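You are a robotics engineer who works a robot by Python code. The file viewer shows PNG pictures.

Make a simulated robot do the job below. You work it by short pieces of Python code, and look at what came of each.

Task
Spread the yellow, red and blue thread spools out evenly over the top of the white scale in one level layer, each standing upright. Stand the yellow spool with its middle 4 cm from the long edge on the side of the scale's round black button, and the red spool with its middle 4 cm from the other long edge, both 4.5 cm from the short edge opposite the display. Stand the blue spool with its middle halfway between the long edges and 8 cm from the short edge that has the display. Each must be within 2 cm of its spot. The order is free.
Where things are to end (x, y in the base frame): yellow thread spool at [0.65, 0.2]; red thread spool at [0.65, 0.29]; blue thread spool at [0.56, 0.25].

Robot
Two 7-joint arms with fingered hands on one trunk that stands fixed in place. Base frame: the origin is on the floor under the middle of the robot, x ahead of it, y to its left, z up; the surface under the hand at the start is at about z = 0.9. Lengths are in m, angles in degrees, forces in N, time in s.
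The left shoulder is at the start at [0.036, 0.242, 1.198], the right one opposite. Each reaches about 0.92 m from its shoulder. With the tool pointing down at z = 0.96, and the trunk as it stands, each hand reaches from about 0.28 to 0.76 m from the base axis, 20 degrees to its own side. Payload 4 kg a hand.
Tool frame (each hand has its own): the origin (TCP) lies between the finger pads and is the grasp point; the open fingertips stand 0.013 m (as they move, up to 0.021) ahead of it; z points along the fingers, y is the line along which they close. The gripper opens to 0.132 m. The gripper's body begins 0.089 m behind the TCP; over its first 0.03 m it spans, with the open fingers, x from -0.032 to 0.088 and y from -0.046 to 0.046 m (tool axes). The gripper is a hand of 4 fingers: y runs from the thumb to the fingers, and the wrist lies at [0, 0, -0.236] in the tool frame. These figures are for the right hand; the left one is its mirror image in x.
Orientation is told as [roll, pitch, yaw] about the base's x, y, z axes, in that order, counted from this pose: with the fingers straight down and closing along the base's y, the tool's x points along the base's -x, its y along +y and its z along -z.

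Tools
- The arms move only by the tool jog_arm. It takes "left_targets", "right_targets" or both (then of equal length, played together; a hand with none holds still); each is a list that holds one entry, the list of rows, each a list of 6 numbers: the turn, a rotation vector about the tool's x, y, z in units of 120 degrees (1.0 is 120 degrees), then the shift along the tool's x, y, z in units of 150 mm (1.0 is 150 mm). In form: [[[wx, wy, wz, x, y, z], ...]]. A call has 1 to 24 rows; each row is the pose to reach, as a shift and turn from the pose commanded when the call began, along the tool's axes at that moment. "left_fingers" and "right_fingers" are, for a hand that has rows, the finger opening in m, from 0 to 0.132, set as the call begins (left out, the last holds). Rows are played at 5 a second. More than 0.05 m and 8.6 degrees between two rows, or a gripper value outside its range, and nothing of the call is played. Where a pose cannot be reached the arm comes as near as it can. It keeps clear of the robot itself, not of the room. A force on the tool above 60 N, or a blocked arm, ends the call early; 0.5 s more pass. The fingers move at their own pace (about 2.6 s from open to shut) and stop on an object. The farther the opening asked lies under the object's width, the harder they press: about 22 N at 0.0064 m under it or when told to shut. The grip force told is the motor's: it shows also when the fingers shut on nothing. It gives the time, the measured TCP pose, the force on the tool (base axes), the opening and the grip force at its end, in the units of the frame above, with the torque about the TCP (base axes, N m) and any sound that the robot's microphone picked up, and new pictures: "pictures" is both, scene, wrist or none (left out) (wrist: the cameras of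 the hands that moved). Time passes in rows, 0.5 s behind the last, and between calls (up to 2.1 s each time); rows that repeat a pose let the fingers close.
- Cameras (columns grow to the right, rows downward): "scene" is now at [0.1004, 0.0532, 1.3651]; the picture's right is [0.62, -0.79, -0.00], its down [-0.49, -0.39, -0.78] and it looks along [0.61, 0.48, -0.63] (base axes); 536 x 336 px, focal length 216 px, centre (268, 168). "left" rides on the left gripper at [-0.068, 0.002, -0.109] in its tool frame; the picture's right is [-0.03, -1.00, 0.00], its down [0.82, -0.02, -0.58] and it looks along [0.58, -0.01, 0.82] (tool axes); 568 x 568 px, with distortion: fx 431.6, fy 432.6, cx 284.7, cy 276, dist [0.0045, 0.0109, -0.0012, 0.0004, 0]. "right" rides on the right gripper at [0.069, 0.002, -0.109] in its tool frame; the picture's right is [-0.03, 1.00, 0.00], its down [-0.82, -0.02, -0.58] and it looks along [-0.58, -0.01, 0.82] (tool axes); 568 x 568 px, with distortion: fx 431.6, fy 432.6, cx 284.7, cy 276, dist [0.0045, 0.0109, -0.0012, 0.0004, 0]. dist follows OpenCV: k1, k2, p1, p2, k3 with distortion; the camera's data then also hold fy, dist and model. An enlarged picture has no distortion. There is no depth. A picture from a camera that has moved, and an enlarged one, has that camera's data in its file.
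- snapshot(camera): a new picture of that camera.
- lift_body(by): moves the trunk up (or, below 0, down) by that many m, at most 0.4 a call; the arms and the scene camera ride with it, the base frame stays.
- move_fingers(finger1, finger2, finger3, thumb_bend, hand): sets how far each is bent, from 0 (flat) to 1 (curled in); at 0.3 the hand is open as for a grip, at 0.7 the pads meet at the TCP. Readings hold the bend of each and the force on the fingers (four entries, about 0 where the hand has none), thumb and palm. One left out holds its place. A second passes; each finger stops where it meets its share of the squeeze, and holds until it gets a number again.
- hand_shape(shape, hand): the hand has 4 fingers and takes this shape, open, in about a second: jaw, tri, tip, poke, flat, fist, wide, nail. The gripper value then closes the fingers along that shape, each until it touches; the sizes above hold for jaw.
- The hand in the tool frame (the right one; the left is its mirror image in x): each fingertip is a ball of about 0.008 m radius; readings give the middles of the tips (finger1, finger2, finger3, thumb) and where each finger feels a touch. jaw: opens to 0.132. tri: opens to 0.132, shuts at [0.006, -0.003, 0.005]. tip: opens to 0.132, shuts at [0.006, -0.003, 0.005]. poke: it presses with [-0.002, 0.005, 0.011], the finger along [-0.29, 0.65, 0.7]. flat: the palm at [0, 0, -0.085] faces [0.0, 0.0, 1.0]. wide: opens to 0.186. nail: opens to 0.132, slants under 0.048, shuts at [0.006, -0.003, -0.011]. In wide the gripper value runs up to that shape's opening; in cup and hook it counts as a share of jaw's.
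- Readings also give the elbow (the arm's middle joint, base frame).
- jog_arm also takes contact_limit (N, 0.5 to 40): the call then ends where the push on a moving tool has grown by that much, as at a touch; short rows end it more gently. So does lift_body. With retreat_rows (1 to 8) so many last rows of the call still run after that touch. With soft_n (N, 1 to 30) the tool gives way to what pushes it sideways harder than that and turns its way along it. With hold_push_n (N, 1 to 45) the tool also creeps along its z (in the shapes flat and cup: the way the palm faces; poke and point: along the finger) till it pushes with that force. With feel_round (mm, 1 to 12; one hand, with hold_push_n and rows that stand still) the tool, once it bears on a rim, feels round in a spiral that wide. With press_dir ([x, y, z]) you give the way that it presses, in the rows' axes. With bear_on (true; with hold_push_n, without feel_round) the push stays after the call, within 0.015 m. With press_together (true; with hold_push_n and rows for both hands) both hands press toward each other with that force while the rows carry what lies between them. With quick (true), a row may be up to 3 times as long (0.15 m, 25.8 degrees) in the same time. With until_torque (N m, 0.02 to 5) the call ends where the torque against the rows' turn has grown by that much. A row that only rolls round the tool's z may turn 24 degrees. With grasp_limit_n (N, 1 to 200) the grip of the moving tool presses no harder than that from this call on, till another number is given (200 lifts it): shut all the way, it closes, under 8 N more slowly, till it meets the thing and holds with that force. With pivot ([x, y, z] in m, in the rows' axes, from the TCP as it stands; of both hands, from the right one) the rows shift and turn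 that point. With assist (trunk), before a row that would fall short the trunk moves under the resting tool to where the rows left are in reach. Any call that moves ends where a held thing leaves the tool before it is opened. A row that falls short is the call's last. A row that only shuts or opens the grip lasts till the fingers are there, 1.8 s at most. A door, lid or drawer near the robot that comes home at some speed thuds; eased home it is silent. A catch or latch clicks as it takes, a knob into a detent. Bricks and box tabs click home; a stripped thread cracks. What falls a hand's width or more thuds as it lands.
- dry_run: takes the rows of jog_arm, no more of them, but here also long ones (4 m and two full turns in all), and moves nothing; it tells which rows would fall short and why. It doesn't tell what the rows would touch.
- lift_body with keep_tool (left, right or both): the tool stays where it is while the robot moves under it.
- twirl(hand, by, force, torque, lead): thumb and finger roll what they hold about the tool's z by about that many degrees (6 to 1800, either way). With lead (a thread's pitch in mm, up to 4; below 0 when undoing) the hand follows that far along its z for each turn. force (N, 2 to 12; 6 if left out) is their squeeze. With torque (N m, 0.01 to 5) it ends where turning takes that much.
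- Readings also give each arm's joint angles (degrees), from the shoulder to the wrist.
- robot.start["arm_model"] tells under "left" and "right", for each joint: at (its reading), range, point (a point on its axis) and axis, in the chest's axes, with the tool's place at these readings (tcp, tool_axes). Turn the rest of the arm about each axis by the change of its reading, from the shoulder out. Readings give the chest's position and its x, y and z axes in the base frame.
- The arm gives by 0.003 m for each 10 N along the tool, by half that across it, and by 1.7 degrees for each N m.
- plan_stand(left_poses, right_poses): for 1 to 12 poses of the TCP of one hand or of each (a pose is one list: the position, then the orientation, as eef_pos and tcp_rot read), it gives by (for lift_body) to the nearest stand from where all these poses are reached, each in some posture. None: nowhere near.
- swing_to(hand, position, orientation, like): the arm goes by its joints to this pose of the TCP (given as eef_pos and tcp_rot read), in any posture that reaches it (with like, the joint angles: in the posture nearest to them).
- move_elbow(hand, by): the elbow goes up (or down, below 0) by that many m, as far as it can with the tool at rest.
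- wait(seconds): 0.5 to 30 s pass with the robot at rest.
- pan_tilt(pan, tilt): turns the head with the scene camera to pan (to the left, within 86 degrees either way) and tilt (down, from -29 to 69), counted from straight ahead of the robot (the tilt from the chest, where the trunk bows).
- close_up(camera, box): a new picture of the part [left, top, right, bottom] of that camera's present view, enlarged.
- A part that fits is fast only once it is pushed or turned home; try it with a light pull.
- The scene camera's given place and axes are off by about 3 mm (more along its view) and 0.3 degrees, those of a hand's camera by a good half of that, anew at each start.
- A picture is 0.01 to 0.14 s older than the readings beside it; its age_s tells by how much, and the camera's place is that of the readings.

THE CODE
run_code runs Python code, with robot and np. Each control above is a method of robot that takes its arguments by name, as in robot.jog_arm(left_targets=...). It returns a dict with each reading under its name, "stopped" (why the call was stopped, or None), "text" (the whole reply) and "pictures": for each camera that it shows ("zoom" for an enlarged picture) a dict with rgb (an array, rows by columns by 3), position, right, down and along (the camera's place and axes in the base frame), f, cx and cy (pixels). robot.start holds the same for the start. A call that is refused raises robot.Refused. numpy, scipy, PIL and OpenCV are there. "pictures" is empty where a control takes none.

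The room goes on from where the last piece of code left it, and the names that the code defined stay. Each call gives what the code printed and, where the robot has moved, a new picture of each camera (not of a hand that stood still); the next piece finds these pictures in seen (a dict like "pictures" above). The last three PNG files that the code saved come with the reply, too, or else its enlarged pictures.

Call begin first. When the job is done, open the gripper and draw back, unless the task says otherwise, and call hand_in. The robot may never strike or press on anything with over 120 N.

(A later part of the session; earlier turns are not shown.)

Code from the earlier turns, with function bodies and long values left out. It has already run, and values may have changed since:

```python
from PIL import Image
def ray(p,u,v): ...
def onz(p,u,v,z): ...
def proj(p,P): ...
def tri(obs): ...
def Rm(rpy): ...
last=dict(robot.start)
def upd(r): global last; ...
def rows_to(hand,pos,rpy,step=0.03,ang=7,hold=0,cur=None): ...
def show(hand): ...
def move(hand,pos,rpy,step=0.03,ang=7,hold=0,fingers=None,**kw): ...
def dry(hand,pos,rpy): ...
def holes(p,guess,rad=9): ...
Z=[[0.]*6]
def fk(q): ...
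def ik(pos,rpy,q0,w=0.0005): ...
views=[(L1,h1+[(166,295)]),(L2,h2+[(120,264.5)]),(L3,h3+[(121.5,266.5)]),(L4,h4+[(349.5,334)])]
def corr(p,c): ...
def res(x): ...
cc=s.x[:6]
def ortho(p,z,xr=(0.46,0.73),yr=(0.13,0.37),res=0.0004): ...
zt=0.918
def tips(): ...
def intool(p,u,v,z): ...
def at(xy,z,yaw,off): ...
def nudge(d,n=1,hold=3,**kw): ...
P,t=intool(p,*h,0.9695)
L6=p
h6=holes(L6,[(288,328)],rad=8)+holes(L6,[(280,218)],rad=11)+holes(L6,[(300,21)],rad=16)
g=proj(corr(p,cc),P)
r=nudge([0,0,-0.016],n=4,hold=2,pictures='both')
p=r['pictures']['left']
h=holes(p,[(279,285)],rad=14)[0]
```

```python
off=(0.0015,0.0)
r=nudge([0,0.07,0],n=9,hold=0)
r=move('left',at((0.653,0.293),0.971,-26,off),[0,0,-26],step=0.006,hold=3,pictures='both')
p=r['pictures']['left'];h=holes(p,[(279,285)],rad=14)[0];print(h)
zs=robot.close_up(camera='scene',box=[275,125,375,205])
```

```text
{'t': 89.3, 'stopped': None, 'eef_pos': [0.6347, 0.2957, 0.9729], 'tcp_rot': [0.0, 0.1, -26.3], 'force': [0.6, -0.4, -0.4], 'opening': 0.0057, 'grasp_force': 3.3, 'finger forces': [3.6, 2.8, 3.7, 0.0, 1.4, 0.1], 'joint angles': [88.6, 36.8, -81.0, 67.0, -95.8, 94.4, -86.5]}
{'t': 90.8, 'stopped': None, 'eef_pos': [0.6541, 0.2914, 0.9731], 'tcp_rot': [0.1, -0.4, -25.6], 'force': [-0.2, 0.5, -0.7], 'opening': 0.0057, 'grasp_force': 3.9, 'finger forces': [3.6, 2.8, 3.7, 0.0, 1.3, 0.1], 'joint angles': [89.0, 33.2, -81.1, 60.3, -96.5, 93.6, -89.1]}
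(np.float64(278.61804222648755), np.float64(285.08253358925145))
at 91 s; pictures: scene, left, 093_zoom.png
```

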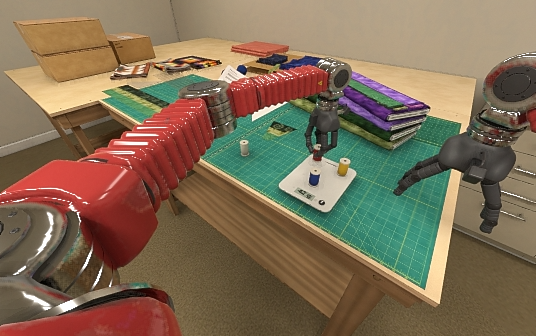

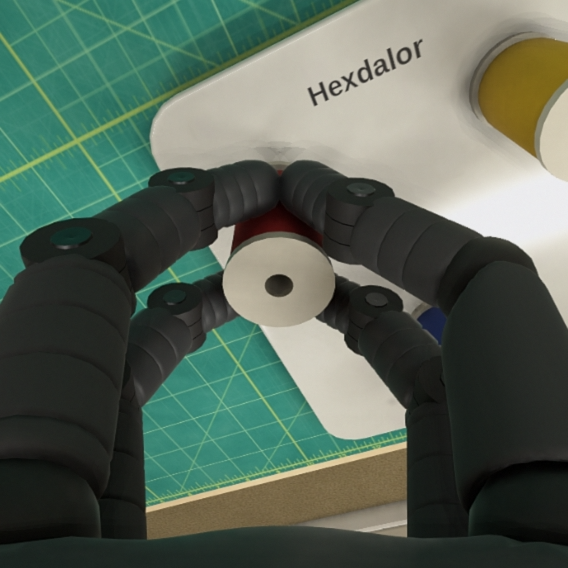

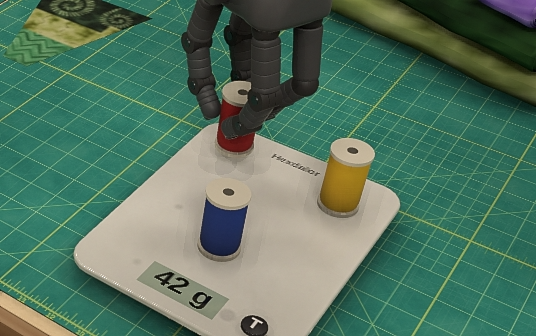

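```python
r=move('left',at((0.653,0.293),0.9572,-26,off),[0,0,-26],step=0.002,hold=3,contact_limit=2,pictures='both')
zs=robot.close_up(camera='scene',box=[275,125,375,205])
```

```text
{'t': 93.2, 'stopped': "stopped in row 9 (left hand): the force on the tool changed by as much as was asked; the commanded pose now lies on the row's line, as far along as the tool got", 'eef_pos': [0.6541, 0.2929, 0.958], 'tcp_rot': [-0.1, 0.3, -25.6], 'force': [-0.2, 0.0, -0.1], 'opening': 0.0059, 'grasp_force': 4.3, 'finger forces': [4.2, 3.0, 4.2, 0.1, 1.7, 0.0], 'joint angles': [87.9, 32.7, -81.5, 58.9, -96.6, 92.9, -89.8]}
at 93 s; pictures: scene, left, 096_zoom.png
```

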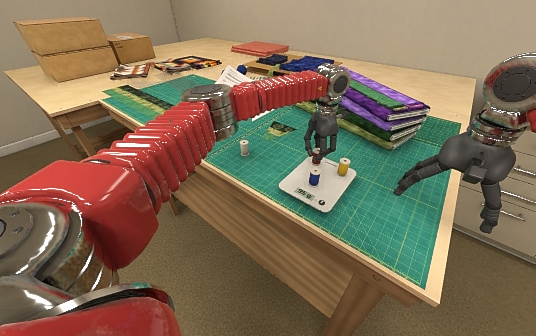

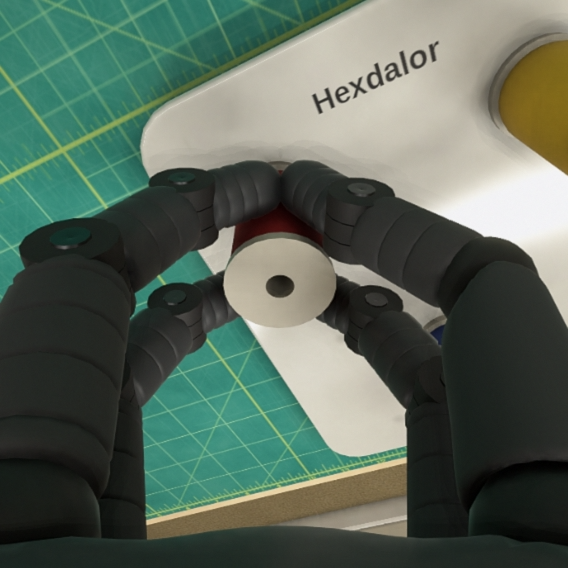

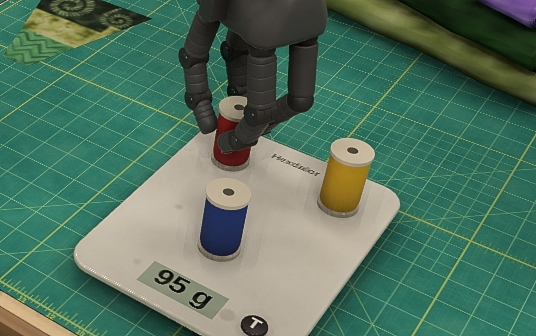

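```python
r=upd(robot.jog_arm(left_targets=[Z*7],left_fingers=0.05));show('left')
pp=np.array(last['left_eef_pos'])
if last['left_opening']>0.044:
    r=move('left',[pp[0],pp[1],1.05],None,step=0.012,hold=1)
    r=move('left',[0.665,0.25,1.07],[0,0,0],step=0.015,hold=8,fingers=0.132,pictures='both');F1=r['pictures']['left']
zs=robot.close_up(camera='scene',box=[270,135,370,220])
```

```text
{'t': 95.4, 'stopped': None, 'eef_pos': [0.6542, 0.293, 0.9579], 'tcp_rot': [-0.1, 0.3, -25.6], 'force': [-1.0, -0.6, -0.4], 'opening': 0.0486, 'grasp_force': 0.0, 'finger forces': [0.1, 0.1, 0.0, 0.1, 0.0, 0.1], 'joint angles': [87.9, 32.7, -81.5, 58.9, -96.6, 92.9, -89.8]}
{'t': 97.6, 'stopped': None, 'eef_pos': [0.6557, 0.2919, 1.0502], 'tcp_rot': [-0.1, 0.3, -25.6], 'force': [-0.7, -0.4, 0.1], 'opening': 0.0486, 'grasp_force': 0.2, 'finger forces': [0.0, 0.0, 0.1, 0.0, 0.1, 0.0], 'joint angles': [95.8, 31.4, -79.8, 56.8, -94.4, 101.2, -90.4]}
{'t': 100.0, 'stopped': None, 'eef_pos': [0.6626, 0.2502, 1.0692], 'tcp_rot': [0.0, 0.3, 0.1], 'force': [-0.2, 0.5, -0.4], 'opening': 0.1318, 'grasp_force': 0.1, 'finger forces': [0.1, 0.0, 0.1, 0.0, 0.1, 0.0], 'joint angles': [97.4, 25.8, -79.1, 53.1, -94.5, 102.5, -62.7]}
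at 100 s; pictures: scene, left, 101_zoom.png
```

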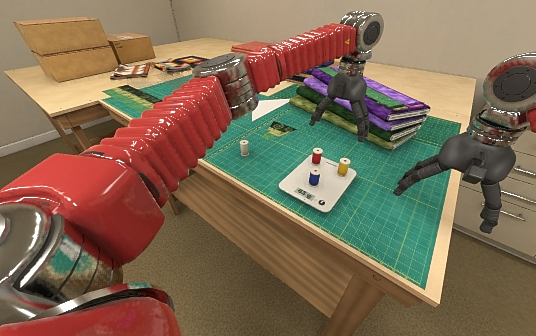

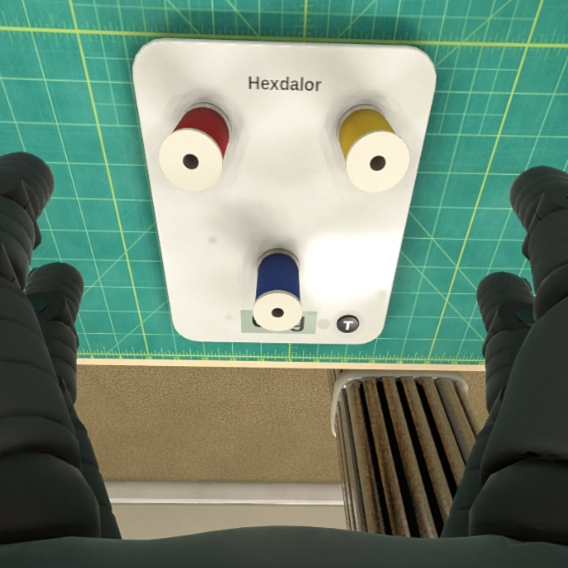

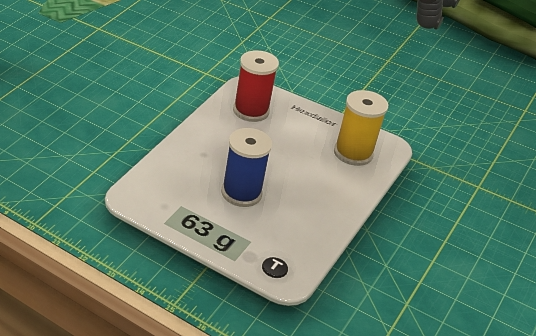

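```python
r=move('left',[0.59,0.33,1.08],[0,0,90],step=0.02,hold=4,pictures='both');F2=r['pictures']['left']
ha=holes(F1,[(377,163),(191,162),(277,313)],rad=8)
for n,h,tg in zip(['yellow','red','blue'],ha,[(0.65,0.2),(0.65,0.29),(0.56,0.25)]):
    P=onz(corr(F1,cc),*h,0.970);g=proj(corr(F2,cc),P);hb=holes(F2,[g],rad=7)[0]
    P,e=tri([(corr(F1,cc),*h),(corr(F2,cc),*hb)])
    print(n,P,e,'off',round(np.linalg.norm(P[:2]-tg),4),'| from button-side edge',round(P[1]-0.165,3),'other long edge',round(0.334-P[1],3),'far edge',round(0.699-P[0],3),'display edge',round(P[0]-0.479,3))
Image.fromarray(np.hstack([ortho(corr(F1,cc),zt),ortho(corr(F2,cc),zt)])).save('o.png')
r=move('left',[0.46,0.48,1.12],[0,0,30],hold=2,pictures='both')
```

```text
{'t': 103.6, 'stopped': None, 'eef_pos': [0.5914, 0.3301, 1.0802], 'tcp_rot': [-0.1, -0.1, 89.8], 'force': [0.4, -0.8, -0.3], 'opening': 0.1318, 'grasp_force': 0.1, 'finger forces': [0.1, 0.0, 0.0, 0.0, 0.0, 0.0], 'joint angles': [95.4, 44.5, -75.2, 76.5, -92.6, 106.1, 31.6]}
yellow [0.6555 0.2021 0.9696] [array([0.2, 0.3]), array([ 0.2, -0.2])] off 0.0059 | from button-side edge 0.037 other long edge 0.132 far edge 0.043 display edge 0.177
red [0.654  0.2962 0.97  ] [array([0.4, 0.4]), array([ 0.4, -0.3])] off 0.0074 | from button-side edge 0.131 other long edge 0.038 far edge 0.045 display edge 0.175
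blue [0.5566 0.2511 0.9703] [array([0.1, 0.2]), array([ 0.2, -0.2])] off 0.0035 | from button-side edge 0.086 other long edge 0.083 far edge 0.142 display edge 0.078
{'t': 106.1, 'stopped': None, 'eef_pos': [0.4599, 0.4794, 1.1173], 'tcp_rot': [0.0, -0.1, 30.0], 'force': [-0.8, -0.6, -0.7], 'opening': 0.1318, 'grasp_force': 0.0, 'finger forces': [0.0, 0.0, 0.1, 0.1, 0.0, 0.0], 'joint angles': [97.5, 72.3, -72.8, 94.6, -86.7, 111.2, -36.9]}
at 106 s; pictures: scene, left, o.png
```

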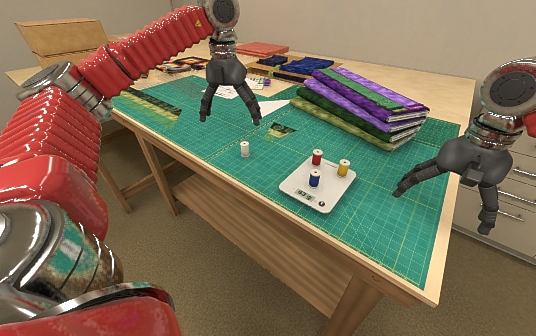

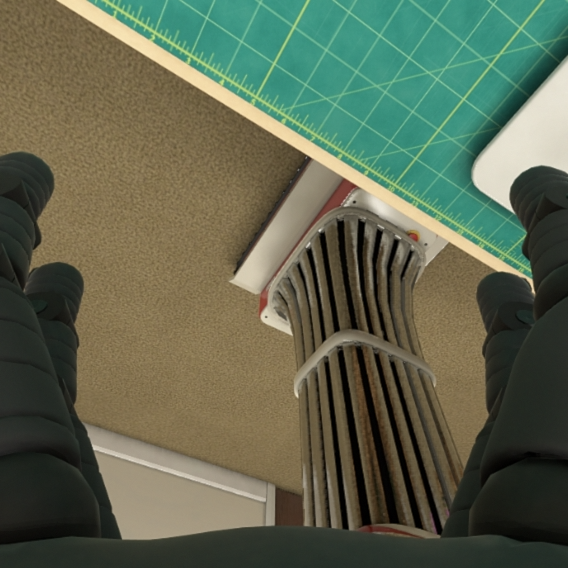

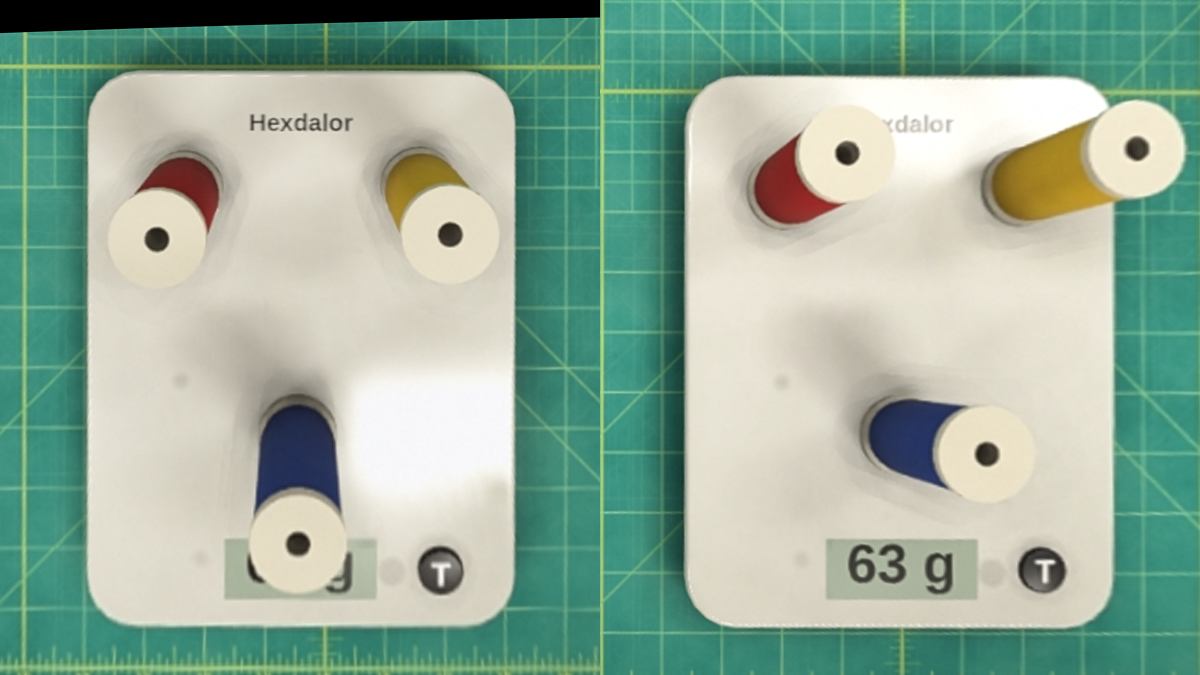

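Request:
hand_in()

```text
Handed in.
```

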